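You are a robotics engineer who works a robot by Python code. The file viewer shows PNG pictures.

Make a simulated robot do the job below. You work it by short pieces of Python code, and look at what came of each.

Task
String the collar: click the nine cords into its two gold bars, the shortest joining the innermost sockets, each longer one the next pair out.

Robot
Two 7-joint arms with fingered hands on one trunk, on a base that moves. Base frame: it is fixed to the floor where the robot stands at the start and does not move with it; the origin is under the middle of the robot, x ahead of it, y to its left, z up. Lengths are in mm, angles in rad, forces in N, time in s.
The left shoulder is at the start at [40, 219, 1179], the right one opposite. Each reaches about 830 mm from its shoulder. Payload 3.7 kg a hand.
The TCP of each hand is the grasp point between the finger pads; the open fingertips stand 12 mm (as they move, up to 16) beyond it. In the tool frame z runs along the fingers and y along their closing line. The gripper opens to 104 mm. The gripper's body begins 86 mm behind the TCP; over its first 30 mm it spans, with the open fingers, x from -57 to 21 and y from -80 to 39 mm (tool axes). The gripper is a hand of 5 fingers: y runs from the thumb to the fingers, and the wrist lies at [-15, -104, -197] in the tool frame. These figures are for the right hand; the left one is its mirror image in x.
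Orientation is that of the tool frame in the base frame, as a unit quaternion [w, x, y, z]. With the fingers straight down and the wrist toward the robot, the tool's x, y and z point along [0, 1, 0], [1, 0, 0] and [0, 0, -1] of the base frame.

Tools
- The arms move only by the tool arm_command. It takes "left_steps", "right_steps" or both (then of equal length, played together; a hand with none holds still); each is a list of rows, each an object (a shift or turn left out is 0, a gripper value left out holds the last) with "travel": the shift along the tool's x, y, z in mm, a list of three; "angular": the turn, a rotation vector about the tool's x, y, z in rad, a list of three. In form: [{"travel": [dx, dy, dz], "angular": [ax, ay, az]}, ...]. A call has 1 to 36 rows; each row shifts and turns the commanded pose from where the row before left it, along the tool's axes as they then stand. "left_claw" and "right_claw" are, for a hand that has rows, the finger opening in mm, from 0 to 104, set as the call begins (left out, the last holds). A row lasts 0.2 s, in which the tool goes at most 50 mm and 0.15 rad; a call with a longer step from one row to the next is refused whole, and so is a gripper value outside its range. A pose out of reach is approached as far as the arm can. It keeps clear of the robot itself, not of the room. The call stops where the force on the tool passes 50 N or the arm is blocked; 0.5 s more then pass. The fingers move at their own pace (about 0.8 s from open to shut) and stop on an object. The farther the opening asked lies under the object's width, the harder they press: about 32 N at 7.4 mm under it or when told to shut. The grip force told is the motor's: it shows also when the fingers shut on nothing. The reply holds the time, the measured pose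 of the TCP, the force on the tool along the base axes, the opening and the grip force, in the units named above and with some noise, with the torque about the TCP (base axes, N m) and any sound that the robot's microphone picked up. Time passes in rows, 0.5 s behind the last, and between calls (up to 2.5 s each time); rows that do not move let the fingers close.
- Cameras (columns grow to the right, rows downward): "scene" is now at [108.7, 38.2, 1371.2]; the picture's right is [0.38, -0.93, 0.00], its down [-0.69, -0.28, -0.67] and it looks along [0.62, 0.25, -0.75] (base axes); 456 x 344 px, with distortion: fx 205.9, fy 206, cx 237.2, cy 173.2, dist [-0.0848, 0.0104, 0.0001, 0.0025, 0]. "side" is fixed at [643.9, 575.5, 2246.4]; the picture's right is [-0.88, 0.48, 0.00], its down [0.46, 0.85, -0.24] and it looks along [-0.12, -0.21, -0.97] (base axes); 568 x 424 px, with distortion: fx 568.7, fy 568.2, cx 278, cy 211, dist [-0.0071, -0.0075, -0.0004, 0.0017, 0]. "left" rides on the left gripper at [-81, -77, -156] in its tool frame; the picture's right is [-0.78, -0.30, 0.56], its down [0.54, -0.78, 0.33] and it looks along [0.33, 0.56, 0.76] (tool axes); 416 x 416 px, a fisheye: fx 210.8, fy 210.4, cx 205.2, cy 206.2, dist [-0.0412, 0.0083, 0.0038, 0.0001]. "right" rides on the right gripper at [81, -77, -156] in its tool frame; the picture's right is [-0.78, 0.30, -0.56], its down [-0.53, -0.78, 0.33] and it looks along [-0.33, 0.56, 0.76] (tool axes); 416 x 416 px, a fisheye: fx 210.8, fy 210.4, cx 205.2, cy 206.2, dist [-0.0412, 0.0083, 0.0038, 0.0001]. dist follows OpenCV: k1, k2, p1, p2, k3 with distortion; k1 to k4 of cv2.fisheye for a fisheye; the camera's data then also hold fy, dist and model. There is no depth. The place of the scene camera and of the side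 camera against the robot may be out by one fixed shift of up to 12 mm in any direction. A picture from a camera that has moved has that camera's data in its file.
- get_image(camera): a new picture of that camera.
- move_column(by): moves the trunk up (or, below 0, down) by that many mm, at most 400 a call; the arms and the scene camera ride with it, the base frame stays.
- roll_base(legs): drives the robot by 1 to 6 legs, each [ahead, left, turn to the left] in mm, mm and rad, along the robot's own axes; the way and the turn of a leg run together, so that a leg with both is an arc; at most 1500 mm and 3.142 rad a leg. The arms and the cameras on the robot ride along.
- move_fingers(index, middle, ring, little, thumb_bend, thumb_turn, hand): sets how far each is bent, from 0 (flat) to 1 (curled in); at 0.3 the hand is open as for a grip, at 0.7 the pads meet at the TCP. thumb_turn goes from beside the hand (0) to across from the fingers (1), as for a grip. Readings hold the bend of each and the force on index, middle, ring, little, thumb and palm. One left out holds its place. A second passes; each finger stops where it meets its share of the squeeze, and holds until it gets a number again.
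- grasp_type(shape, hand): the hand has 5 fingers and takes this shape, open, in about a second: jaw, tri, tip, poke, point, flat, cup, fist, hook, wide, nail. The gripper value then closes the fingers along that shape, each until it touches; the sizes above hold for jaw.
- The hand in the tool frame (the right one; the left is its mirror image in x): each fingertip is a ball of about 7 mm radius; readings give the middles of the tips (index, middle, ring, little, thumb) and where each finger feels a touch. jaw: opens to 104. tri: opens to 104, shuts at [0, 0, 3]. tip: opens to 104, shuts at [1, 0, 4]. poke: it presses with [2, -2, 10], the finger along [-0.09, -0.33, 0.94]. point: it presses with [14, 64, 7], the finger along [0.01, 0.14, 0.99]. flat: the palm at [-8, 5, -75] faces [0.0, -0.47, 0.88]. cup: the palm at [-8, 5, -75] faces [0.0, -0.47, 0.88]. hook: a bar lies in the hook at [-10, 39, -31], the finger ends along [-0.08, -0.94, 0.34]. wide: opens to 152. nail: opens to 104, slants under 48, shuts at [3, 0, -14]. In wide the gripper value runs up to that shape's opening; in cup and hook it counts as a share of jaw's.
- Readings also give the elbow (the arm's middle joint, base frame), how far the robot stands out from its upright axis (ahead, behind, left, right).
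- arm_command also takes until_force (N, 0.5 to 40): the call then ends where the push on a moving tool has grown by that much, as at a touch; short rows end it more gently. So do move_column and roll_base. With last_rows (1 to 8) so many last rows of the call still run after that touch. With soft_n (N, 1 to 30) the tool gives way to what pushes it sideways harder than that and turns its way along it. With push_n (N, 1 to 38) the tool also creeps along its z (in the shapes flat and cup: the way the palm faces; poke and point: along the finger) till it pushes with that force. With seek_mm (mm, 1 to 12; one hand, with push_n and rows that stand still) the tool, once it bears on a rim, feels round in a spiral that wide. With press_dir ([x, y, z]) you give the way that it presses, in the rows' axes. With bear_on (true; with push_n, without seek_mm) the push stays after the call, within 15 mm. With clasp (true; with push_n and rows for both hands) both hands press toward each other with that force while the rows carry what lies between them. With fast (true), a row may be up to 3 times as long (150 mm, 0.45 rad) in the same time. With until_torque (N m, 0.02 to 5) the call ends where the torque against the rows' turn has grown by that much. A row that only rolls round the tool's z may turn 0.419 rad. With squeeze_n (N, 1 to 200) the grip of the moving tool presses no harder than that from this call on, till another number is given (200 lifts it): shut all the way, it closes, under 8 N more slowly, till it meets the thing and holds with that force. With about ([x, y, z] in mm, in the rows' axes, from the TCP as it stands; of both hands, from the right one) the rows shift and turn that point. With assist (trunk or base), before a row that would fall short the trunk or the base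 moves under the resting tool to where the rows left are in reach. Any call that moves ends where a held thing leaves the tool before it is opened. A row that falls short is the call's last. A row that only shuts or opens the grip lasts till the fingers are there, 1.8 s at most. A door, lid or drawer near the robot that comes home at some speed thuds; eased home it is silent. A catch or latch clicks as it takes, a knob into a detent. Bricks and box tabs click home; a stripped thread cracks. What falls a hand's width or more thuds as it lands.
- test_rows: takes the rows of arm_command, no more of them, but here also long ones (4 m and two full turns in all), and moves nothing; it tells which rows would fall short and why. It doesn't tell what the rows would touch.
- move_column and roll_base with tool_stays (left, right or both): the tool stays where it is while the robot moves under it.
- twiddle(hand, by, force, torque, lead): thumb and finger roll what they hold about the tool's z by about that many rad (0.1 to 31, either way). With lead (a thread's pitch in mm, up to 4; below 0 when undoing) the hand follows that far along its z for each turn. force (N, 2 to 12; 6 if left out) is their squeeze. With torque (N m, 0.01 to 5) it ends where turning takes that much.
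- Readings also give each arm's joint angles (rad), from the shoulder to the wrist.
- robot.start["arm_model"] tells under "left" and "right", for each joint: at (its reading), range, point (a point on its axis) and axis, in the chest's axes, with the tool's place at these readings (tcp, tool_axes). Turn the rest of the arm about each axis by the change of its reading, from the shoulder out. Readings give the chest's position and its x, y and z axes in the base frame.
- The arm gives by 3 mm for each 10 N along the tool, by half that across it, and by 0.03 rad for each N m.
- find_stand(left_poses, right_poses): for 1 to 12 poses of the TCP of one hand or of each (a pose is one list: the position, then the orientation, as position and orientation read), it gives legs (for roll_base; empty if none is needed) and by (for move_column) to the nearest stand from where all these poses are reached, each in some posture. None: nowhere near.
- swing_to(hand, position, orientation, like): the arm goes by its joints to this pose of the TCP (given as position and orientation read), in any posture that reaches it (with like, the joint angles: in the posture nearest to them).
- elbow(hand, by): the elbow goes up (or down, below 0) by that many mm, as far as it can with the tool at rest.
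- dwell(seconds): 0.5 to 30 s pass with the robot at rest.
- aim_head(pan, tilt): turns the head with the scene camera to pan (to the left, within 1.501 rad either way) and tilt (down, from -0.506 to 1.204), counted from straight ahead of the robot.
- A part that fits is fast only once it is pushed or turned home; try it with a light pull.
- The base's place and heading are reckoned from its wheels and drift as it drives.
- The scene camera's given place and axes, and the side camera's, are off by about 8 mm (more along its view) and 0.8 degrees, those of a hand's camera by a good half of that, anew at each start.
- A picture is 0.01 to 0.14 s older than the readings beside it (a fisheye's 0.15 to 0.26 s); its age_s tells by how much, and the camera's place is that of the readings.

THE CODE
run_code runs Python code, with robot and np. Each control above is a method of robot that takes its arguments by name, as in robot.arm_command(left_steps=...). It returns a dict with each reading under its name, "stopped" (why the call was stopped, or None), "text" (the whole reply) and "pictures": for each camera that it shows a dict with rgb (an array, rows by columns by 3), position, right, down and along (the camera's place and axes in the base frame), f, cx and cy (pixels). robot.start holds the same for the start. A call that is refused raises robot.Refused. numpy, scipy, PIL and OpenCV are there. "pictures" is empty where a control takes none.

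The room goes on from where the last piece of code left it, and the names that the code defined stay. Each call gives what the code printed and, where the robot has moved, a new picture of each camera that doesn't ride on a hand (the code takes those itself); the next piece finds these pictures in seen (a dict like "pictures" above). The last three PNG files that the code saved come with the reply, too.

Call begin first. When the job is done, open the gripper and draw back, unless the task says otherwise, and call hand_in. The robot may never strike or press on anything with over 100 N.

Request:
begin()

```text
The code runs in /workdir/runs/start0.
t: 0.0
left_position: [342.5, 479.3, 1002.3]
left_orientation: [-0.001, 0.707, 0.707, 0.0]
left_contact_force: [1.1, 0.7, 0.6]
left_ft_torque: [-0.01, -0.02, 0.03]
left_width: 103.4
left_finger_force: 0.0
left_shape: jaw
left_bend: [0.3, 0.3, 0.3, 0.3, 0.3, 0.97]
left_finger forces: [0.0, 0.0, 0.0, 0.0, 0.0, 0.0]
left_fingertips: [[-5.9, 58.1, 3.3], [10.5, 59.0, 4.9], [27.7, 59.6, 0.6], [43.4, 57.3, -18.2], [0.5, -59.0, 1.8]]
left_joint angles: [0.173, 0.705, 0.791, 2.101, 0.934, -2.007, -0.155]
left_elbow: [94.4, 435.2, 952.5]
right_position: [359.3, 35.6, 1059.5]
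right_orientation: [0.0, 0.707, 0.707, -0.001]
right_contact_force: [0.0, 0.0, -0.3]
right_ft_torque: [0.04, 0.02, 0.01]
right_width: 103.5
right_finger_force: 0.0
right_shape: jaw
right_bend: [0.3, 0.3, 0.3, 0.3, 0.3, 0.97]
right_finger forces: [0.1, 0.1, 0.0, 0.1, 0.0, 0.0]
right_fingertips: [[6.7, 57.7, 2.9], [-10.8, 58.8, 4.5], [-27.6, 59.0, -0.1], [-42.5, 56.9, -19.4], [0.4, -58.9, 2.7]]
right_joint angles: [1.693, 0.18, -1.382, 2.142, 1.164, -1.904, 1.843]
right_elbow: [352.1, -256.6, 1219.7]
trunk travel left (down, up): [-416.0, 56.0]
robot x, y, heading: [-0.1, 1.6, 0.0]
stands out: [436.0, 333.0, 542.0, 323.0]
chest position: [1.3, 1.8, 1178.6]
chest axes: [[1.0, 0.0, -0.0014], [0.0, 1.0, -0.0019], [0.0014, 0.0019, 1.0]]
head pan, tilt: [0.389, 0.84]
at 0 s; pictures: scene, side
```

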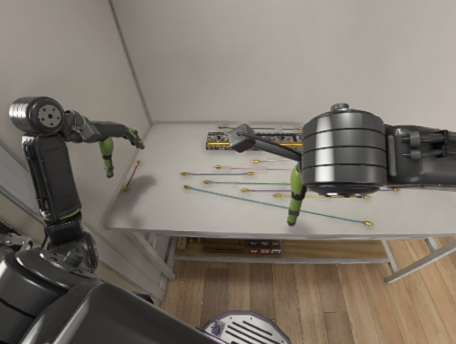

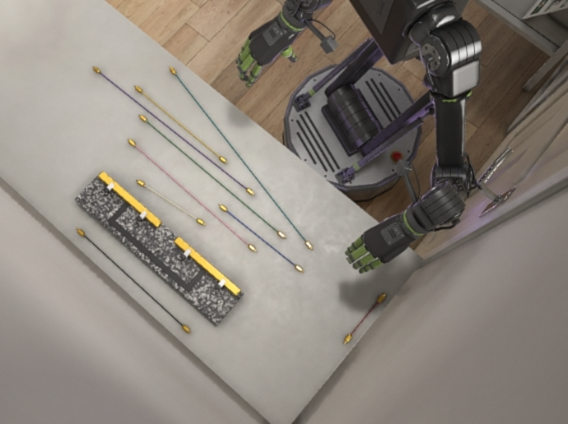

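```python
import cv2, json
from PIL import Image
print(robot.start.keys())
for k,v in robot.start['pictures'].items():
    print(k,{a:b for a,b in v.items() if a!='rgb'})
print(json.dumps(robot.start['arm_model']))
def save(name,rgb,scale=1,crop=None):
    im=rgb
    if crop is not None:
        x0,y0,x1,y1=crop; im=im[y0:y1,x0:x1]
    im=cv2.resize(im,None,fx=scale,fy=scale,interpolation=cv2.INTER_CUBIC)
    Image.fromarray(im).save(name)
save('a.png',robot.start['pictures']['side']['rgb'],3,(50,40,420,380))
r=robot.get_image(camera='left'); print(r.keys())
L=r['pictures']['left']
R=robot.get_image(camera='right')['pictures']['right']
save('b.png',L['rgb'],2); save('c.png',R['rgb'],2)
print({a:b for a,b in L.items() if a!='rgb'})
```

```text
dict_keys(['stopped', 'text', 't', 'left_position', 'left_orientation', 'left_contact_force', 'left_ft_torque', 'left_width', 'left_finger_force', 'left_shape', 'left_bend', 'left_finger forces', 'left_fingertips', 'left_joint angles', 'left_elbow', 'right_position', 'right_orientation', 'right_contact_force', 'right_ft_torque', 'right_width', 'right_finger_force', 'right_shape', 'right_bend', 'right_finger forces', 'right_fingertips', 'right_joint angles', 'right_elbow', 'trunk travel left (down, up)', 'robot x, y, heading', 'stands out', 'chest position', 'chest axes', 'head pan, tilt', 'pictures', 'arm_model'])
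scene {'position': array([ 108.7,   38.2, 1371.2]), 'right': array([ 0.3795, -0.9252,  0.0013]), 'down': array([-0.6891, -0.2836, -0.6669]), 'along': array([ 0.6173,  0.2522, -0.7452]), 'f': 205.9, 'cx': 237.2, 'cy': 173.2, 'fy': 206.0, 'dist': array([-0.0848,  0.0104,  0.0001,  0.0025,  0.    ]), 'model': 'radial', 'age_s': 0.092}
right {'position': array([ 282.9,  116.6, 1216.2]), 'right': array([ 0.2969, -0.7762,  0.5562]), 'down': array([-0.778 , -0.5343, -0.3304]), 'along': array([ 0.5536, -0.3346, -0.7626]), 'f': 210.8, 'cx': 205.2, 'cy': 206.2, 'fy': 210.4, 'dist': array([-0.0412,  0.0083,  0.0038,  0.0001]), 'model': 'fisheye', 'age_s': 0.215}
left {'position': array([ 266.7,  398.7, 1159.1]), 'right': array([-0.2985, -0.775 , -0.5571]), 'down': array([-0.7766,  0.5365, -0.3303]), 'along': array([ 0.5548,  0.334 , -0.7619]), 'f': 210.8, 'cx': 205.2, 'cy': 206.2, 'fy': 210.4, 'dist': array([-0.0412,  0.0083,  0.0038,  0.0001]), 'model': 'fisheye', 'age_s': 0.26}
side {'position': array([ 643.9,  575.5, 2246.4]), 'right': array([-0.8788,  0.4771,  0.    ]), 'down': array([ 0.4627,  0.8523, -0.2438]), 'along': array([-0.1163, -0.2143, -0.9698]), 'f': 568.7, 'cx': 278.0, 'cy': 211.0, 'fy': 568.2, 'dist': array([-0.0071, -0.0075, -0.0004,  0.0017,  0.    ]), 'model': 'radial', 'age_s': 0.092}
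{"left": {"at": [0.17331, 0.70581, 0.79081, 2.1019, 0.93393, -2.00626, -0.15464], "range": [[-1.15192, 2.96706], [-0.40143, 2.56563], [-2.56563, 2.56563], [0.03491, 2.51327], [-2.86234, 2.86234], [-2.00713, 2.00713], [-3.00197, 3.00197]], "point": [[38.4, 148.3, 0.9], [38.4, 216.9, 1.1], [51.0, 278.7, -70.1], [92.6, 433.9, -224.7], [144.3, 463.3, -149.6], [236.1, 490.4, 25.0], [269.2, 490.6, -18.9]], "axis": [[0.0, -1.0, -0.0019], [0.9848, -0.0003, 0.1739], [-0.1323, -0.6501, 0.7482], [0.7794, -0.5346, -0.3267], [-0.461, -0.1362, -0.8769], [0.1224, -0.9885, 0.0892], [-0.6024, -0.0026, 0.7982]], "slides": [false, false, false, false, false, false, false], "tcp": [340.7, 476.1, -172.3], "tool_axes": [[0.0005, 1.0, 0.0036], [1.0, -0.0005, 0.0007], [0.0007, 0.0036, -1.0]]}, "right": {"at": [1.69332, 0.18047, -1.38282, 2.14204, 1.16448, -1.90433, 1.84394], "range": [[-1.15192, 2.96706], [-0.40143, 2.56563], [-2.56563, 2.56563], [0.03491, 2.51327], [-2.86234, 2.86234], [-2.00713, 2.00713], [-3.00197, 3.00197]], "point": [[38.4, -152.9, 0.3], [38.4, -221.4, 0.2], [131.3, -238.5, 11.8], [351.1, -259.1, 42.9], [331.7, -166.4, 57.5], [252.0, 14.7, 79.5], [285.1, 14.8, 35.6]], "axis": [[0.0, -1.0, -0.0019], [0.1236, 0.0019, -0.9923], [0.9762, -0.1797, 0.1213], [-0.1547, -0.1857, 0.9703], [-0.4002, 0.9098, 0.1103], [0.7686, 0.2676, 0.5811], [0.6027, 0.002, -0.798]], "slides": [false, false, false, false, false, false, false], "tcp": [356.7, 30.2, -117.6], "tool_axes": [[0.0006, 1.0, 0.003], [1.0, -0.0006, 0.0011], [0.0011, 0.003, -1.0]]}}
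dict_keys(['stopped', 'text', 'taken', 'pictures'])
{'position': array([ 266.7,  398.7, 1159.1]), 'right': array([-0.2985, -0.775 , -0.5571]), 'down': array([-0.7766,  0.5365, -0.3303]), 'along': array([ 0.5548,  0.334 , -0.7619]), 'f': 210.8, 'cx': 205.2, 'cy': 206.2, 'fy': 210.4, 'dist': array([-0.0412,  0.0083,  0.0038,  0.0001]), 'model': 'fisheye', 'age_s': 0.26}
at 0 s; pictures: a.png, b.png, c.png
```

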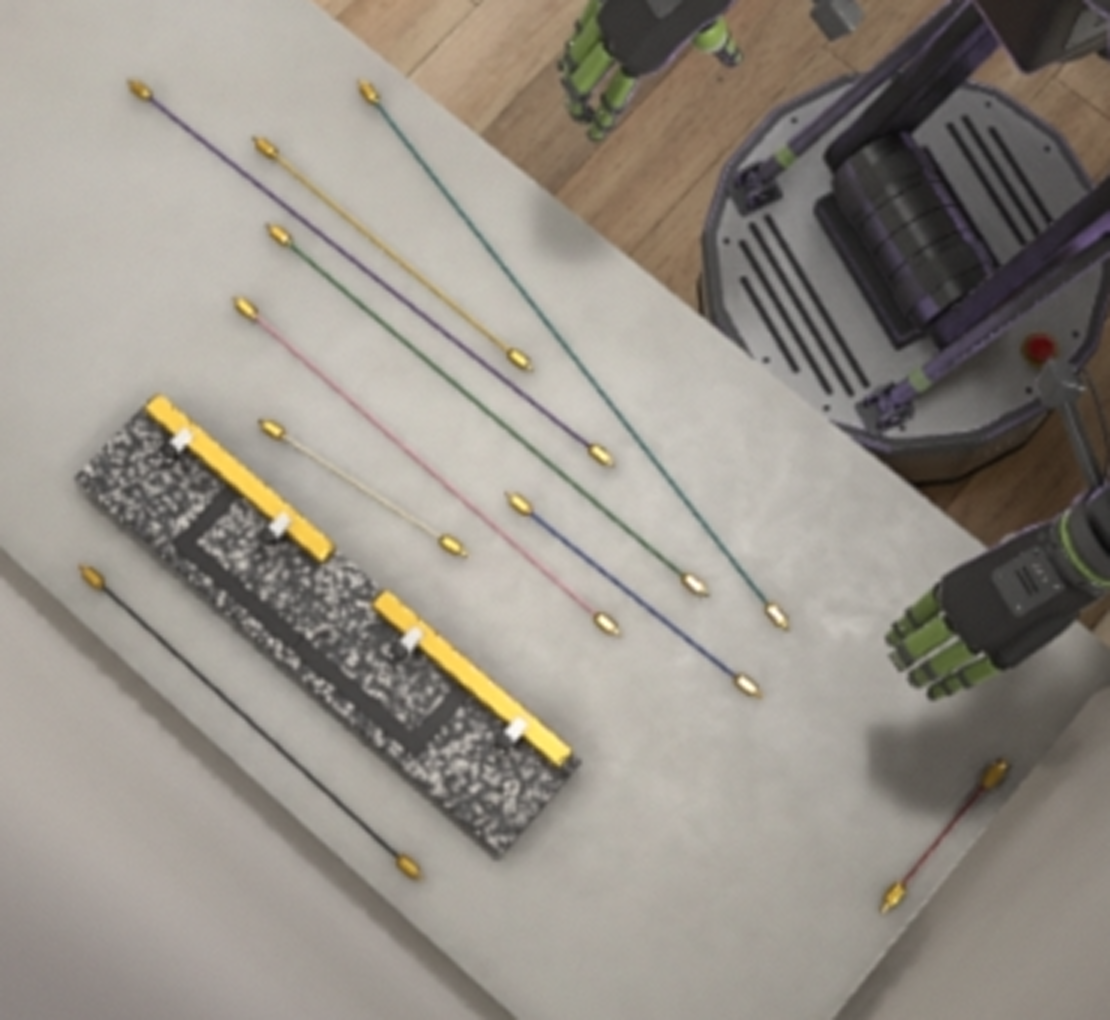

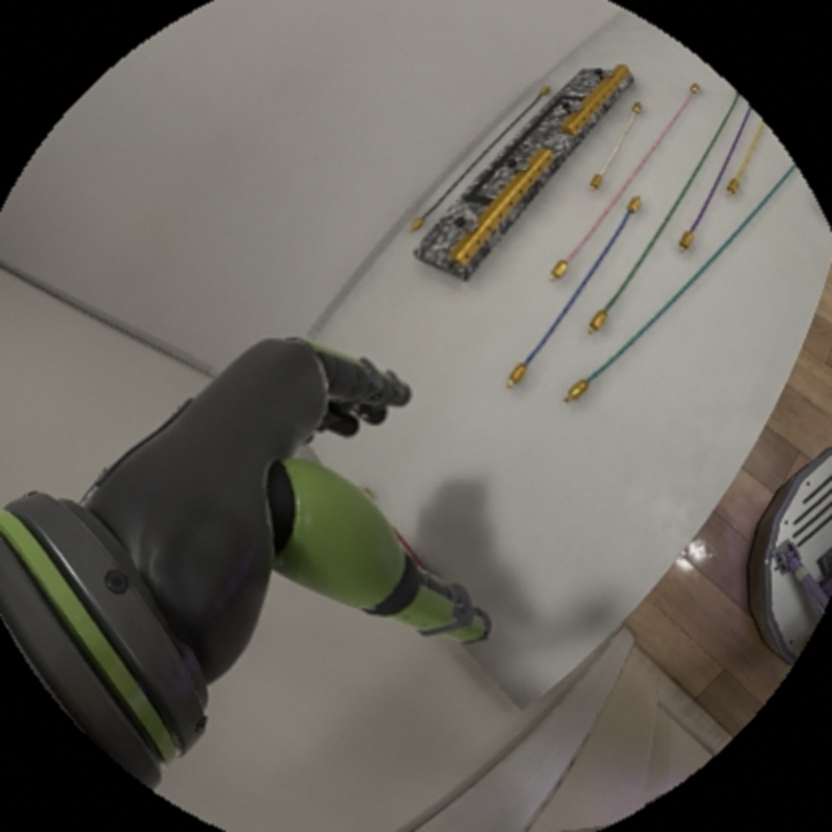

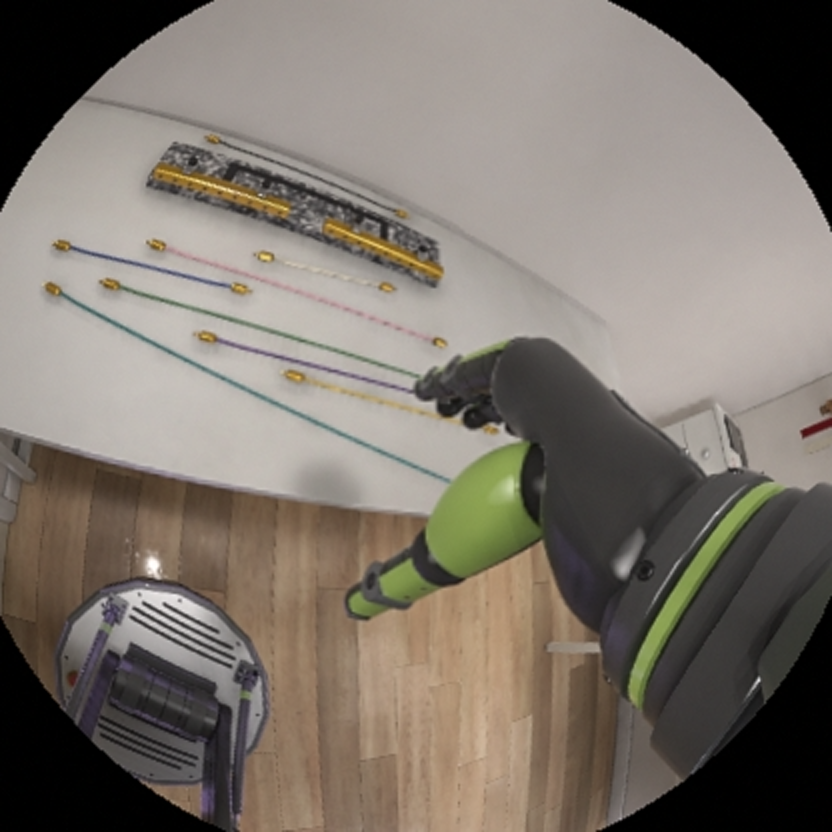

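```python
from scipy.spatial.transform import Rotation as Rot
def camR(c): return np.array([c['right'],c['down'],c['along']]).T
def Kmat(c): return np.array([[c['f'],0,c['cx']],[0,c.get('fy',c['f']),c['cy']],[0,0,1.]])
def rays(c,uv):
    uv=np.array(uv,float).reshape(-1,1,2)
    if c['model']=='fisheye':
        x=(uv[:,0,0]-c['cx'])/c['f']; y=(uv[:,0,1]-c['cy'])/c['fy']
        td=np.hypot(x,y); th=td.copy(); k=c['dist']
        for _ in range(20):
            f=th*(1+k[0]*th**2+k[1]*th**4+k[2]*th**6+k[3]*th**8)-td
            df=1+3*k[0]*th**2+5*k[1]*th**4+7*k[2]*th**6+9*k[3]*th**8
            th=th-f/df
        s=np.sin(th)/np.maximum(td,1e-9)
        d=np.stack([x*s,y*s,np.cos(th)],1)
    else:
        p=cv2.undistortPointsIter(uv,Kmat(c),np.array(c['dist'],float),None,None,(3,50,1e-9))[:,0]
        d=np.c_[p,np.ones(len(p))]
    d=d@camR(c).T
    return d/np.linalg.norm(d,axis=1,keepdims=True)
def proj(c,P):
    P=np.array(P,float).reshape(-1,3)
    q=(P-c['position'])@camR(c)
    if c['model']=='fisheye':
        r=np.hypot(q[:,0],q[:,1]); th=np.arctan2(r,q[:,2]); k=c['dist']
        td=th*(1+k[0]*th**2+k[1]*th**4+k[2]*th**6+k[3]*th**8)
        s=td/np.maximum(r,1e-9)
        return np.stack([c['f']*q[:,0]*s+c['cx'],c['fy']*q[:,1]*s+c['cy']],1)
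    x=q[:,0]/q[:,2];y=q[:,1]/q[:,2];r2=x*x+y*y;k1,k2,p1,p2,k3=c['dist']
    g=1+k1*r2+k2*r2**2+k3*r2**3
    xd=x*g+2*p1*x*y+p2*(r2+2*x*x); yd=y*g+p1*(r2+2*y*y)+2*p2*x*y
    return np.stack([c['f']*xd+c['cx'],c['fy']*yd+c['cy']],1)
def onz(c,uv,z):
    d=rays(c,uv); t=(z-c['position'][2])/d[:,2]
    return c['position']+d*t[:,None]
def tri(obs):
    A=np.zeros((3,3));b=np.zeros(3);ds=[]
    for c,uv in obs:
        d=rays(c,[uv])[0]; M=np.eye(3)-np.outer(d,d);A+=M;b+=M@c['position'];ds.append((M,c['position']))
    P=np.linalg.solve(A,b)
    return P,[float(np.linalg.norm(M@(P-p))) for M,p in ds]
np.set_printoptions(precision=2,suppress=True,linewidth=160)
S=robot.start['pictures']['side']
def s3(u,v): return ((u+.5)/3-.5+50,(v+.5)/3-.5+40)
def h2(u,v): return ((u+.5)/2-.5,(v+.5)/2-.5)
for n,a,b,c in [('tealL',(777,615),(577,390),(52,289)),('blueL',(747,685),(517,375),(61,245)),('greenL',(694,584),(597,321),(110,284)),('pinkL',(606,623),(560,269),(156,244)),('creamR',(270,428),(637,107),(387,287)),('pinkR',(244,307),(695,89),(439,342))]:
    print(n,tri([(S,s3(*a)),(L,h2(*b)),(R,h2(*c))]), tri([(L,h2(*b)),(R,h2(*c))]))
```

```text
tealL (array([441.74, 383.22, 809.61]), [9.810369732150145, 8.884557211019887, 2.1899799799056634]) (array([444.02, 390.93, 800.13]), [2.531682431247267, 2.5316824312473445])
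blueL (array([492.47, 424.25, 808.44]), [10.782108756030054, 9.570603124105553, 2.091980318198912]) (array([496.28, 433.79, 797.67]), [2.3200064011689547, 2.320006401168963])
greenL (array([491.17, 327.2 , 808.18]), [11.494833990039277, 8.712827087092283, 3.7000179406773657]) (array([492.91, 334.18, 801.27]), [2.002826568681735, 2.0028265686817632])
pinkL (array([572.7 , 321.7 , 807.55]), [12.307547499548793, 7.546396991711611, 5.5551895648321565]) (array([572.  , 328.19, 804.71]), [1.6162762562561062, 1.6162762562560022])
creamR (array([755.57,  29.91, 800.5 ]), [17.2905827408507, 4.924736989894631, 12.73775669211476]) (array([742.88,  43.89, 807.48]), [0.941111038414104, 0.9411110384140812])
pinkR (array([730.46, -84.63, 797.01]), [18.658416766039128, 4.453200064758514, 14.469624991516753]) (array([715.3 , -64.39, 807.16]), [0.23080882540017927, 0.23080882540027592])
at 0 s; pictures: none, as the robot has not moved
```

```python
cords={'red':((995,772),(892,898)),'cream':((453,546),(270,428)),'blue':((747,685),(517,503)),'yellow':((519,359),(263,147)),'black':((407,866),(92,577)),'pink':((606,623),(244,307)),'green':((694,584),(278,235)),'purple':((600,455),(139,90)),'teal':((777,615),(368,91))}
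for n,(a,b) in cords.items():
    P=onz(S,[s3(*a),s3(*b)],805); print(n,P[0],P[1],np.linalg.norm(P[0]-P[1]).round(1))
print('bars',onz(S,[s3(*p) for p in [(565,757),(382,600),(328,553),(153,403)]],825))
print('plate',onz(S,[s3(*p) for p in [(580,765),(498,857),(76,478),(155,397)]],810))
print('table front',onz(S,[s3(*p) for p in [(315,0),(1110,650)]],800))
print('table back',onz(S,[s3(*p) for p in [(0,550),(518,1020)]],800))
print('table left',onz(S,[s3(*p) for p in [(1110,675),(835,1020)]],800))
save('a.png',S['rgb'],8,(65,160,255,335))
save('b.png',R['rgb'],6,(60,55,235,160))
```

```text
red [349.17 577.43 805.  ] [477.1  625.61 805.  ] 136.7
cream [661.65 186.12 805.  ] [756.    13.11 805.  ] 197.1
blue [496.32 413.91 805.  ] [595.22 178.31 805.  ] 255.5
yellow [533.13  60.96 805.  ] [ 646.75 -235.87  805.  ] 317.8
black [817.48 411.68 805.  ] [948.97  61.6  805.  ] 374.0
pink [576.62 309.44 805.  ] [ 728.3  -101.36  805.  ] 437.9
green [493.95 315.43 805.  ] [ 671.69 -149.95  805.  ] 498.2
purple [511.18 174.31 805.  ] [ 723.98 -344.    805.  ] 560.3
teal [444.35 373.28 805.  ] [ 536.71 -240.68  805.  ] 620.9
bars [[660.29 396.76 825.  ]
 [735.56 204.87 825.  ]
 [758.23 145.99 825.  ]
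 [834.95 -48.83 825.  ]]
plate [[652.5  406.79 810.  ]
 [747.36 441.56 810.  ]
 [924.61 -24.71 810.  ]
 [833.12 -59.67 810.  ]]
table front [[ 539.12 -353.21  800.  ]
 [ 207.99  535.24  800.  ]]
table back [[1011.19   -0.71  800.  ]
 [ 793.13  564.72  800.  ]]
table left [[219.44 553.6  800.  ]
 [566.17 687.64 800.  ]]
at 0 s; pictures: a.png, b.png
```

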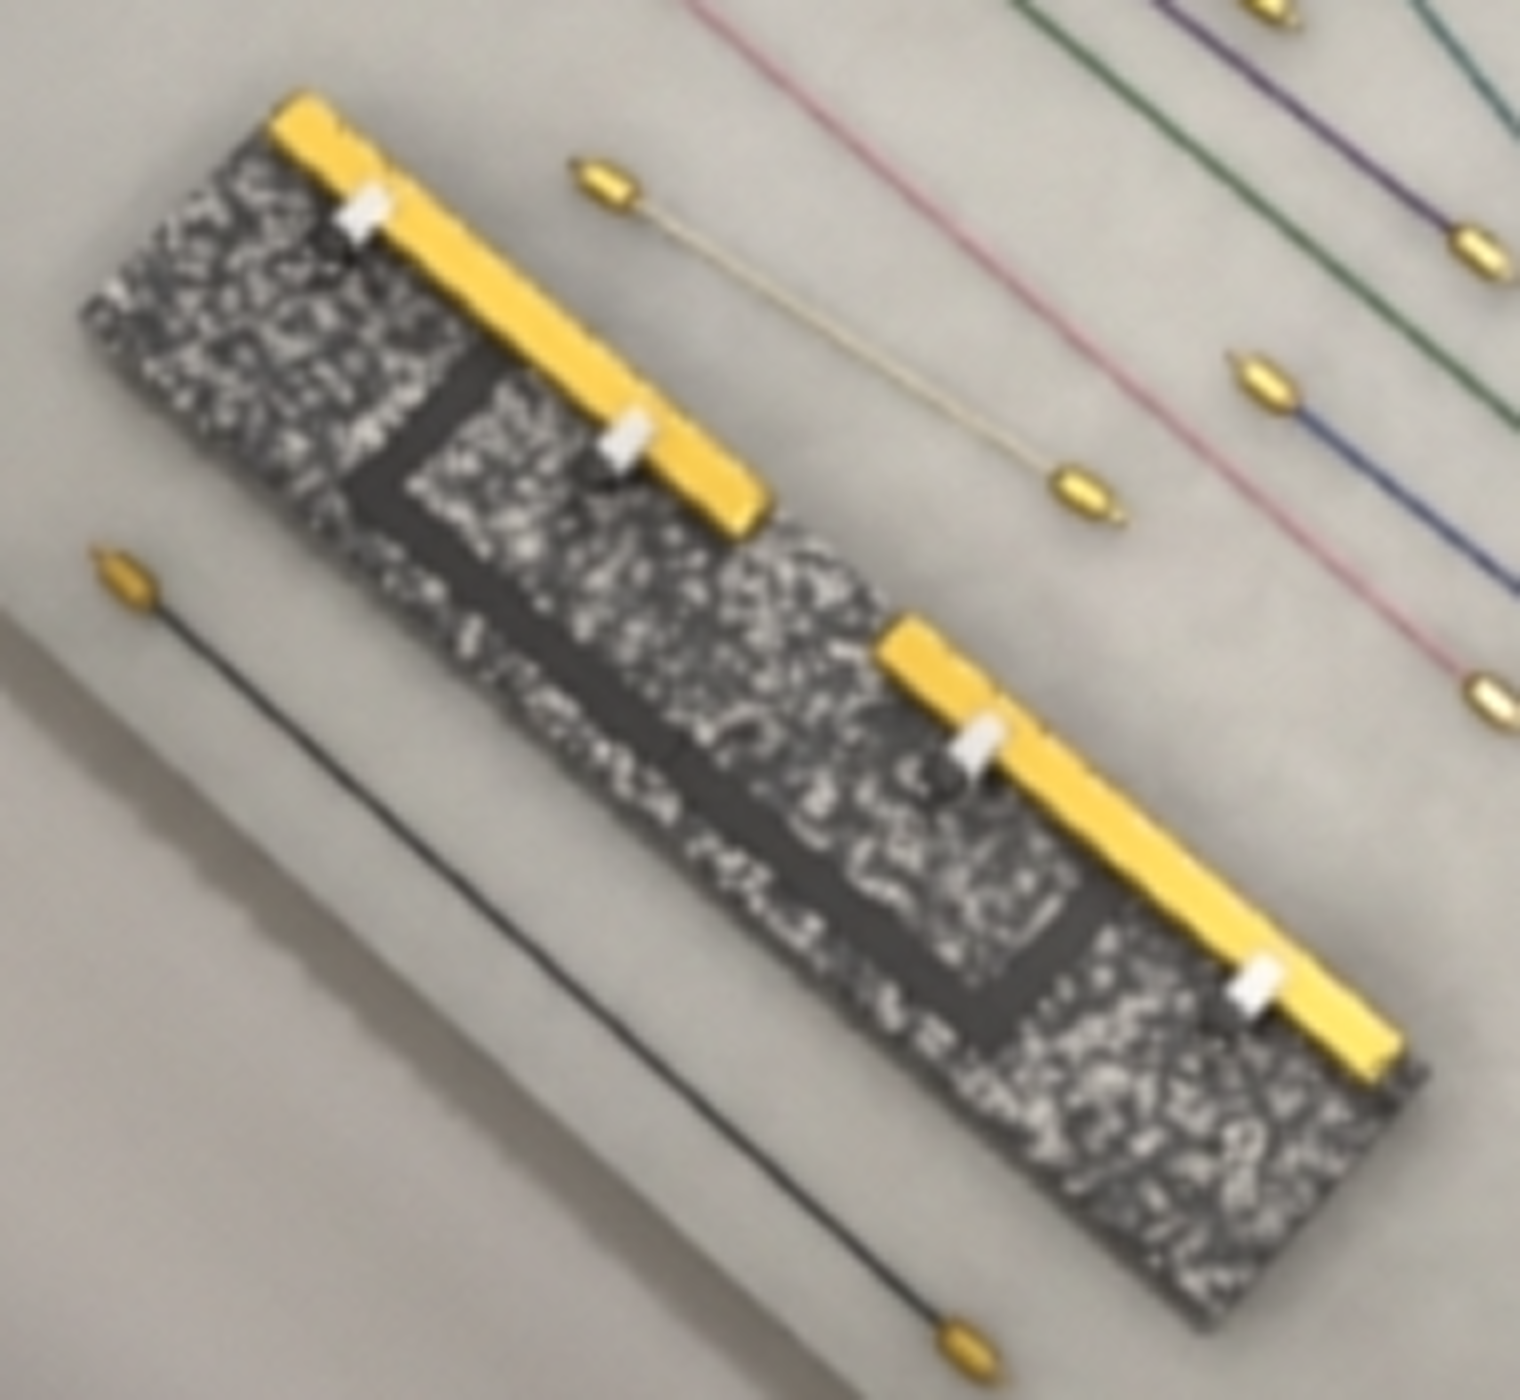

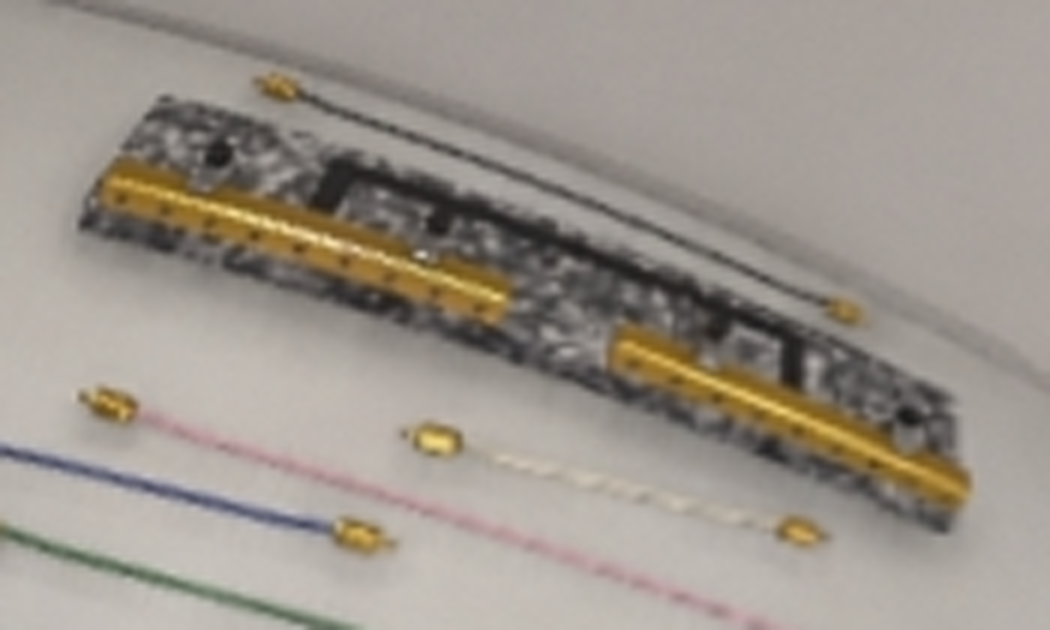

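```python
ims=[]
for pan,tilt in [(1.3,0.7),(0.39,1.15),(-0.8,0.8),(0.39,0.5)]:
    r=robot.aim_head(pan=pan,tilt=tilt)
    c=robot.get_image(camera='scene')['pictures']['scene']; ims.append(c)
save('a.png',np.vstack([np.hstack([ims[0]['rgb'],ims[1]['rgb']]),np.hstack([ims[2]['rgb'],ims[3]['rgb']])]),1.7)
print(r['text'])
```

```text
t: 6.8
left_position: [342.1, 479.2, 1002.4]
left_orientation: [-0.001, 0.707, 0.707, -0.002]
left_contact_force: [-0.3, -0.2, -0.2]
left_ft_torque: [-0.01, 0.02, 0.01]
left_width: 103.4
left_finger_force: 0.1
left_shape: jaw
left_bend: [0.3, 0.3, 0.3, 0.3, 0.3, 0.97]
left_finger forces: [0.1, 0.0, 0.0, 0.1, 0.0, 0.1]
left_fingertips: [[-5.9, 58.1, 3.3], [10.5, 59.0, 4.9], [27.7, 59.6, 0.6], [43.4, 57.3, -18.2], [0.5, -59.0, 1.8]]
left_joint angles: [0.173, 0.707, 0.792, 2.101, 0.935, -2.009, -0.154]
left_elbow: [94.4, 435.2, 952.5]
right_position: [359.2, 35.8, 1059.6]
right_orientation: [0.0, 0.707, 0.707, -0.002]
right_contact_force: [-0.5, -0.7, 0.0]
right_ft_torque: [0.03, -0.03, 0.0]
right_width: 103.5
right_finger_force: 0.1
right_shape: jaw
right_bend: [0.3, 0.3, 0.3, 0.3, 0.3, 0.97]
right_finger forces: [0.1, 0.0, 0.1, 0.0, 0.0, 0.0]
right_fingertips: [[6.7, 57.7, 2.9], [-10.8, 58.8, 4.5], [-27.6, 59.0, -0.1], [-42.5, 56.9, -19.4], [0.4, -58.9, 2.7]]
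right_joint angles: [1.693, 0.18, -1.382, 2.14, 1.166, -1.906, 1.843]
right_elbow: [355.4, -253.1, 1220.1]
trunk travel left (down, up): [-416.0, 56.0]
robot x, y, heading: [-0.1, 1.6, 0.0]
stands out: [436.0, 333.0, 543.0, 322.0]
chest position: [1.3, 1.8, 1178.6]
chest axes: [[1.0, 0.0, -0.0014], [0.0, 1.0, -0.0019], [0.0014, 0.0019, 1.0]]
head pan, tilt: [0.389, 0.497]
at 7 s; pictures: scene, side, a.png
```

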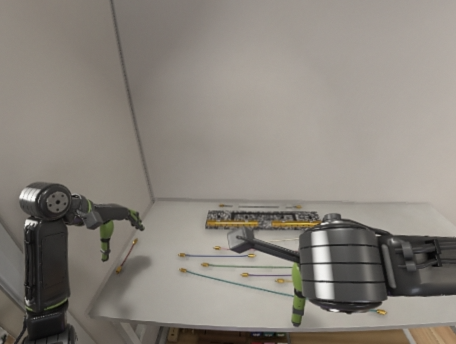

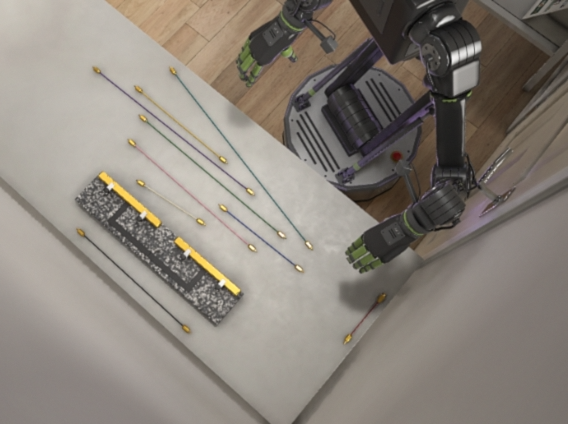

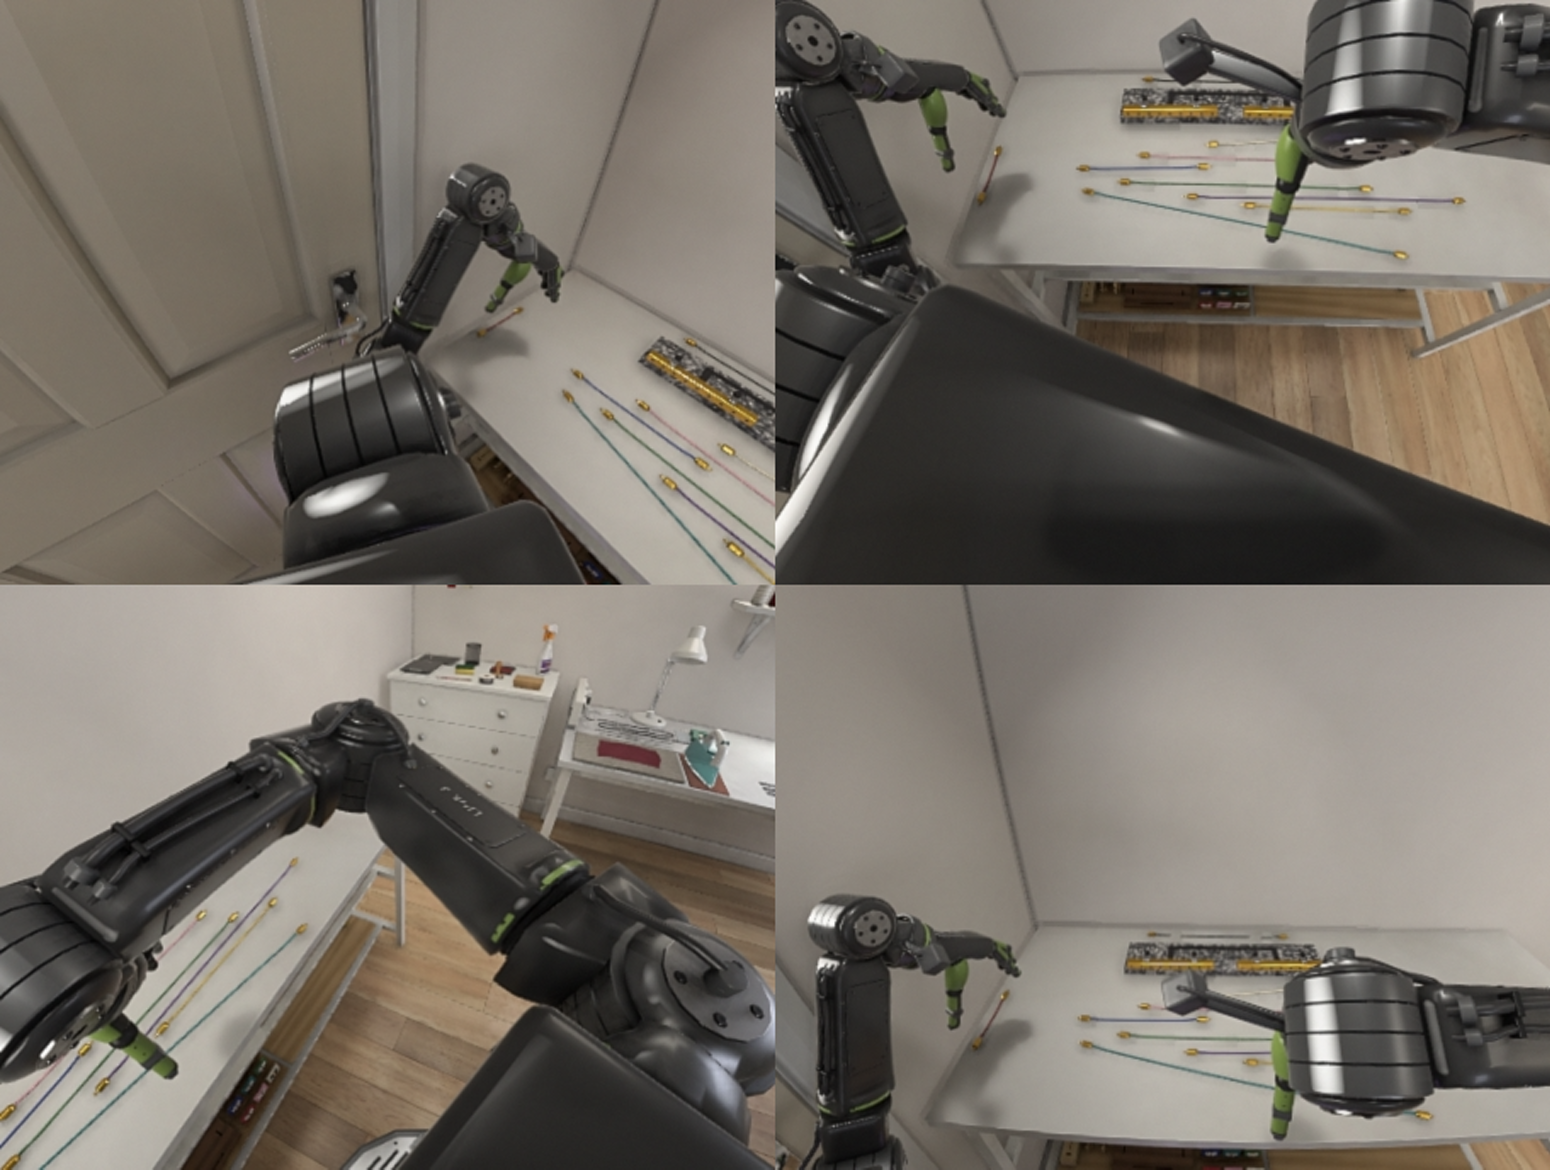

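```python
ST={}
def upd(r):
    ST.update({k:v for k,v in r.items() if k not in('pictures',)}); return r
upd(r)
def q2R(q): return Rot.from_quat([q[1],q[2],q[3],q[0]]).as_matrix()
def R2q(R): 
    q=Rot.from_matrix(R).as_quat(); return [float(q[3]),float(q[0]),float(q[1]),float(q[2])]
def pose(h): return np.array(ST[h+'_position'],float), q2R(ST[h+'_orientation'])
def brief(h=None):
    for s in ([h] if h else ['left','right']):
        print(s,'p',ST[s+'_position'],'q',ST[s+'_orientation'],'F',ST[s+'_contact_force'],'w',ST[s+'_width'],'gf',ST[s+'_finger_force'],'elb',ST[s+'_elbow'],'j',ST[s+'_joint angles'])
    print('t',ST['t'],'stopped',ST['stopped'],'base',ST['robot x, y, heading'],'chest',ST['chest position'],'out',ST['stands out'])
r=upd(robot.roll_base(legs=[[73,-186,0]])); brief()
r=upd(robot.roll_base(legs=[[0,0,0.373]])); brief()
upd(robot.aim_head(pan=0,tilt=0.95))
```

```text
left p [416.6, 293.0, 1002.6] q [-0.002, 0.707, 0.707, -0.001] F [-0.2, -0.6, -0.8] w 103.4 gf 0.0 elb [165.7, 252.1, 952.9] j [0.175, 0.707, 0.791, 2.1, 0.934, -2.007, -0.155]
right p [432.9, -151.2, 1058.6] q [0.0, 0.707, 0.707, -0.002] F [-0.3, 1.0, -0.5] w 103.5 gf 0.1 elb [424.3, -440.1, 1218.6] j [1.693, 0.178, -1.382, 2.14, 1.166, -1.906, 1.843]
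t 9.0 stopped None base [75.9, -185.9, -0.004] chest [75.1, -184.1, 1179.0] out [436.0, 333.0, 542.0, 322.0]
left p [218.0, 386.2, 1003.2] q [-0.001, 0.563, 0.826, -0.001] F [0.4, 0.0, 0.6] w 103.7 gf 0.0 elb [2.9, 255.7, 951.0] j [0.175, 0.707, 0.789, 2.101, 0.934, -2.007, -0.154]
right p [395.3, -22.8, 1059.5] q [0.0, 0.563, 0.827, -0.001] F [0.1, 0.8, 0.2] w 103.5 gf 0.1 elb [494.3, -296.7, 1221.1] j [1.693, 0.18, -1.382, 2.142, 1.166, -1.904, 1.843]
t 10.7 stopped None base [76.5, -183.4, 0.373] chest [74.7, -182.8, 1177.8] out [436.0, 333.0, 542.0, 323.0]
at 12 s; pictures: scene, side
```

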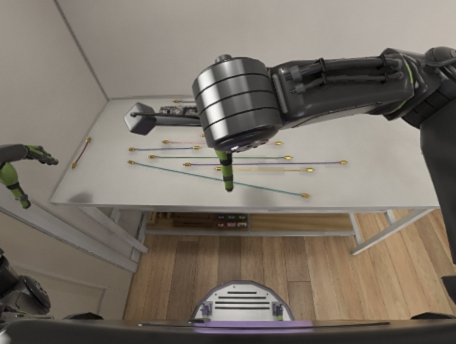

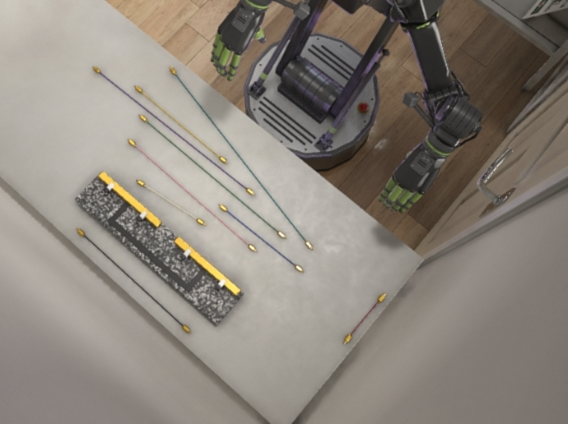

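```python
TH=0.373
RT=Rot.from_euler('z',TH).as_matrix()   # table frame axes in base frame
def b2t(p): return np.array(p,float)@RT
def t2b(p): return np.array(p,float)@RT.T
def poseT(h):
    p,R=pose(h); return b2t(p),RT.T@R
def camT(c):
    d=dict(c)
    for k in('position','right','down','along'): d[k]=b2t(c[k])
    return d
def grab(n): return camT(robot.get_image(camera=n)['pictures'][n])
def Rx(a): return Rot.from_euler('x',a,degrees=True).as_matrix()
def Ry(a): return Rot.from_euler('y',a,degrees=True).as_matrix()
def Rz(a): return Rot.from_euler('z',a,degrees=True).as_matrix()
DOWN=np.array([[0,1,0],[1,0,0],[0,0,-1.]]).T
AM=robot.start['arm_model']
def fk(h,q,full=False):
    m=AM[h]; R=np.eye(3); t=np.zeros(3); pts=[]
    for i in range(7):
        a=np.array(m['axis'][i]);a=a/np.linalg.norm(a);p=np.array(m['point'][i])
        pts.append(R@p+t)
        Ri=Rot.from_rotvec(a*(q[i]-m['at'][i])).as_matrix()
        t=R@(p-Ri@p)+t; R=R@Ri
    P=R@np.array(m['tcp'])+t; Rt=R@np.array(m['tool_axes']).T
    return (P,Rt,np.array(pts)) if full else (P,Rt)
def chestT(): return b2t(ST['chest position']), RT.T@np.array(ST['chest axes']).T
def armpts(h,q=None):
    P,R,pts=fk(h,ST[h+'_joint angles'] if q is None else q,True); c,C=chestT()
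    return np.vstack([pts,P])@C.T+c
def mkrows(p0,R0,p1,R1,step=40,astep=0.12,n=None):
    rv=Rot.from_matrix(R0.T@R1).as_rotvec()
    if n is None: n=int(max(1,np.ceil(np.linalg.norm(p1-p0)/step),np.ceil(np.linalg.norm(rv)/astep)))
    rows=[];R=R0.copy();dR=Rot.from_rotvec(rv/n).as_matrix()
    for i in range(n):
        rows.append({'travel':[float(x) for x in R.T@(p1-p0)/n],'angular':[float(x) for x in rv/n]}); R=R@dR
    return rows
ZR={'travel':[0,0,0],'angular':[0,0,0]}
def bt(h):
    p,R=poseT(h); print(h,'p',p.round(1),'x',R[:,0].round(2),'z',R[:,2].round(2),'F',b2t(ST[h+'_contact_force']).round(1),'w',ST[h+'_width'],'gf',ST[h+'_finger_force'],'elb',b2t(ST[h+'_elbow']).round(0),'j',np.round(ST[h+'_joint angles'],2),'stop',ST['stopped'])
def move(h,p=None,R=None,step=40,astep=0.12,claw=None,quiet=False,**kw):
    p0,R0=poseT(h)
    p1=p0 if p is None else np.array(p,float); R1=R0 if R is None else R
    rows=mkrows(p0,R0,p1,R1,step,astep)
    while rows:
        a={h+'_steps':rows[:36]}; rows=rows[36:]
        if claw is not None: a[h+'_claw']=claw
        r=upd(robot.arm_command(**a,**kw))
        if r['stopped']: break
    if not quiet or r['stopped']: bt(h); 
    return r
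def test(h,p,R):
    p0,R0=poseT(h)
    r=robot.test_rows(**{h+'_steps':mkrows(p0,R0,np.array(p,float),R,50,0.15)[:36]}); return r['text']
print(chestT()); bt('left'); bt('right'); print(armpts('right'))
print(test('right',[450,-350,1000],Rz(30)@DOWN))
print(test('left',[450,0,1000],Rz(-30)@DOWN))
```

```text
(array([   2.65, -197.12, 1177.8 ]), array([[ 1., -0.,  0.],
       [ 0.,  1.,  0.],
       [-0., -0.,  1.]]))
left p [ 343.4  280.8 1003.1] x [-0.  1.  0.] z [-0.  0. -1.] F [-0.1 -0.4 -0.6] w 103.7 gf 0.0 elb [ 93. 236. 952.] j [ 0.18  0.71  0.79  2.1   0.93 -2.01 -0.15] stop None
right p [ 359.5 -164.8 1059.6] x [-0.  1. -0.] z [-0. -0. -1.] F [ 0.7 -0.2 -0.6] w 103.5 gf 0.0 elb [ 352. -456. 1221.] j [ 1.69  0.18 -1.38  2.14  1.17 -1.91  1.84] stop None
[[  41.31 -349.95 1178.34]
 [  41.43 -418.45 1178.37]
 [ 134.38 -435.32 1189.84]
 [ 354.28 -455.39 1220.62]
 [ 334.88 -362.68 1235.18]
 [ 255.17 -181.59 1257.18]
 [ 288.14 -181.63 1213.19]
 [ 359.29 -166.72 1059.73]]
every row is in reach
right fingertips at the last pose, as now bent (base frame): [[578.0, -114.0, 998.0], [592.0, -124.0, 997.0], [605.0, -134.0, 1001.0], [616.0, -145.0, 1020.0], [510.0, -209.0, 999.0]]
every row is in reach
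left fingertips at the last pose, as now bent (base frame): [[475.0, 148.0, 999.0], [479.0, 165.0, 998.0], [482.0, 181.0, 1002.0], [481.0, 197.0, 1021.0], [360.0, 172.0, 1000.0]]
at 12 s; pictures: scene, side
```

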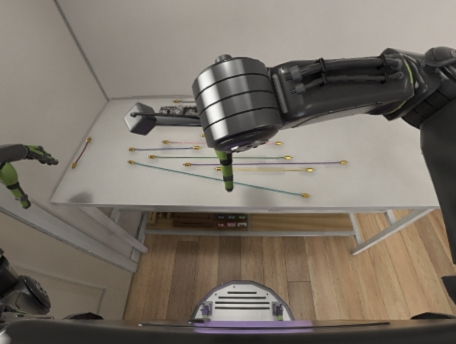

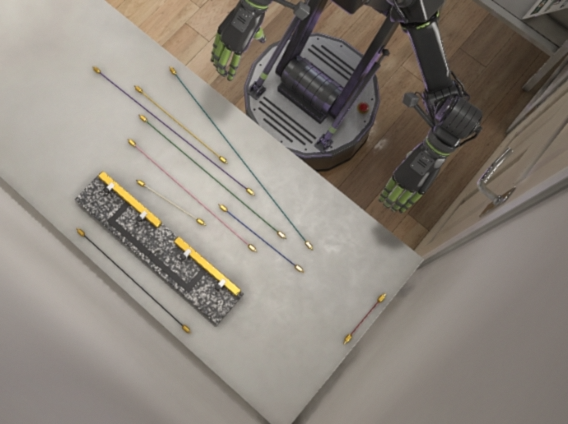

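```python
move('right',[480,-330,980],Rz(40)@DOWN)
move('left',[480,20,980],Rz(-40)@DOWN)
for sh in ['tip','nail','tri']:
    r=upd(robot.grasp_type(shape=sh,hand='right')); print(sh,'open',ST['right_fingertips'],ST['right_bend'],ST['right_width'])
    for w in [40,24,12]:
        r=upd(robot.arm_command(right_steps=[ZR]*3,right_claw=w)); print(w,ST['right_fingertips'],ST['right_bend'],ST['right_width'])
    a=grab('right'); b=grab('left')
    save(sh+'.png',np.hstack([a['rgb'],b['rgb']]),2)
```

```text
right p [ 479.9 -331.2  979.8] x [-0.64  0.77  0.  ] z [ 0.  0. -1.] F [ 0.3 -0.2  0.7] w 103.6 gf 0.1 elb [ 249. -659. 1161.] j [ 1.49  0.92 -1.46  1.98  1.29 -1.03  0.44] stop None
left p [479.7  18.9 981.8] x [ 0.64  0.77 -0.  ] z [ 0. -0. -1.] F [-0.1 -0.5  0. ] w 103.7 gf 0.2 elb [211. 214. 994.] j [ 0.66  0.67 -0.26  1.96  1.07 -1.65 -0.08] stop None
tip open [[0.7, 57.7, 3.1], [-9.0, -3.2, -44.7], [-24.8, -6.8, -52.9], [-36.8, -8.6, -56.8], [0.4, -58.9, 2.7]] [0.31, 0.92, 0.93, 0.93, 0.3, 0.97] 103.3
40 [[-0.3, 27.1, 4.4], [-8.8, -4.4, -47.0], [-24.6, -6.7, -55.4], [-36.3, -8.2, -60.8], [-0.5, -28.1, 2.7]] [0.54, 0.93, 0.95, 0.96, 0.55, 1.0] 40.5
24 [[-0.2, 18.4, 3.7], [-8.8, -4.4, -47.0], [-24.6, -6.7, -55.4], [-36.4, -8.0, -62.2], [0.3, -19.7, 2.5]] [0.6, 0.93, 0.95, 0.96, 0.62, 1.0] 21.0
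12 [[1.0, 13.2, 3.8], [-8.8, -4.4, -47.0], [-24.6, -6.7, -55.4], [-37.0, -7.9, -61.5], [0.3, -14.0, 3.5]] [0.65, 0.93, 0.95, 0.96, 0.65, 1.0] 11.4
nail open [[0.8, 57.3, 2.8], [-8.8, -4.4, -47.0], [-24.6, -6.7, -55.4], [-37.0, -7.9, -61.5], [0.3, -58.7, 2.1]] [0.31, 0.93, 0.95, 0.96, 0.33, 0.98] 97.5
40 [[2.0, 27.6, -14.0], [-9.0, -4.3, -49.3], [-24.5, -7.3, -56.8], [-36.6, -7.9, -61.7], [2.2, -26.6, -14.9]] [0.65, 0.93, 0.95, 0.96, 0.43, 1.0] 40.2
24 [[2.2, 19.5, -14.1], [-8.7, -3.1, -46.9], [-24.5, -7.3, -56.8], [-36.6, -7.9, -61.7], [2.7, -18.0, -15.2]] [0.72, 0.93, 0.95, 0.96, 0.5, 1.0] 24.0
12 [[3.5, 12.8, -14.1], [-8.7, -3.1, -46.9], [-24.5, -7.3, -56.8], [-36.6, -7.9, -61.7], [2.3, -14.3, -14.9]] [0.73, 0.93, 0.95, 0.96, 0.5, 1.0] 12.9
tri open [[8.1, 58.6, 3.3], [-8.9, 55.9, 4.7], [-24.5, -7.3, -56.8], [-36.6, -7.9, -61.7], [1.1, -58.8, 2.2]] [0.32, 0.33, 0.95, 0.96, 0.34, 0.97] 94.0
40 [[8.2, 27.2, 3.5], [-9.2, 26.4, 4.1], [-25.4, -7.6, -55.2], [-36.9, -8.3, -62.1], [-0.2, -26.9, 2.7]] [0.55, 0.55, 0.95, 0.96, 0.55, 1.0] 39.0
24 [[8.0, 18.2, 4.6], [-8.8, 19.0, 3.5], [-25.4, -7.6, -55.2], [-35.9, -7.4, -61.3], [0.1, -20.1, 3.2]] [0.61, 0.61, 0.95, 0.96, 0.6, 1.0] 25.7
12 [[8.9, 13.2, 3.4], [-9.1, 13.0, 4.1], [-25.4, -7.6, -55.2], [-35.9, -8.0, -62.9], [0.3, -13.1, 2.7]] [0.65, 0.65, 0.95, 0.96, 0.66, 1.0] 11.2
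at 34 s; pictures: scene, side, tip.png, nail.png, tri.png
```

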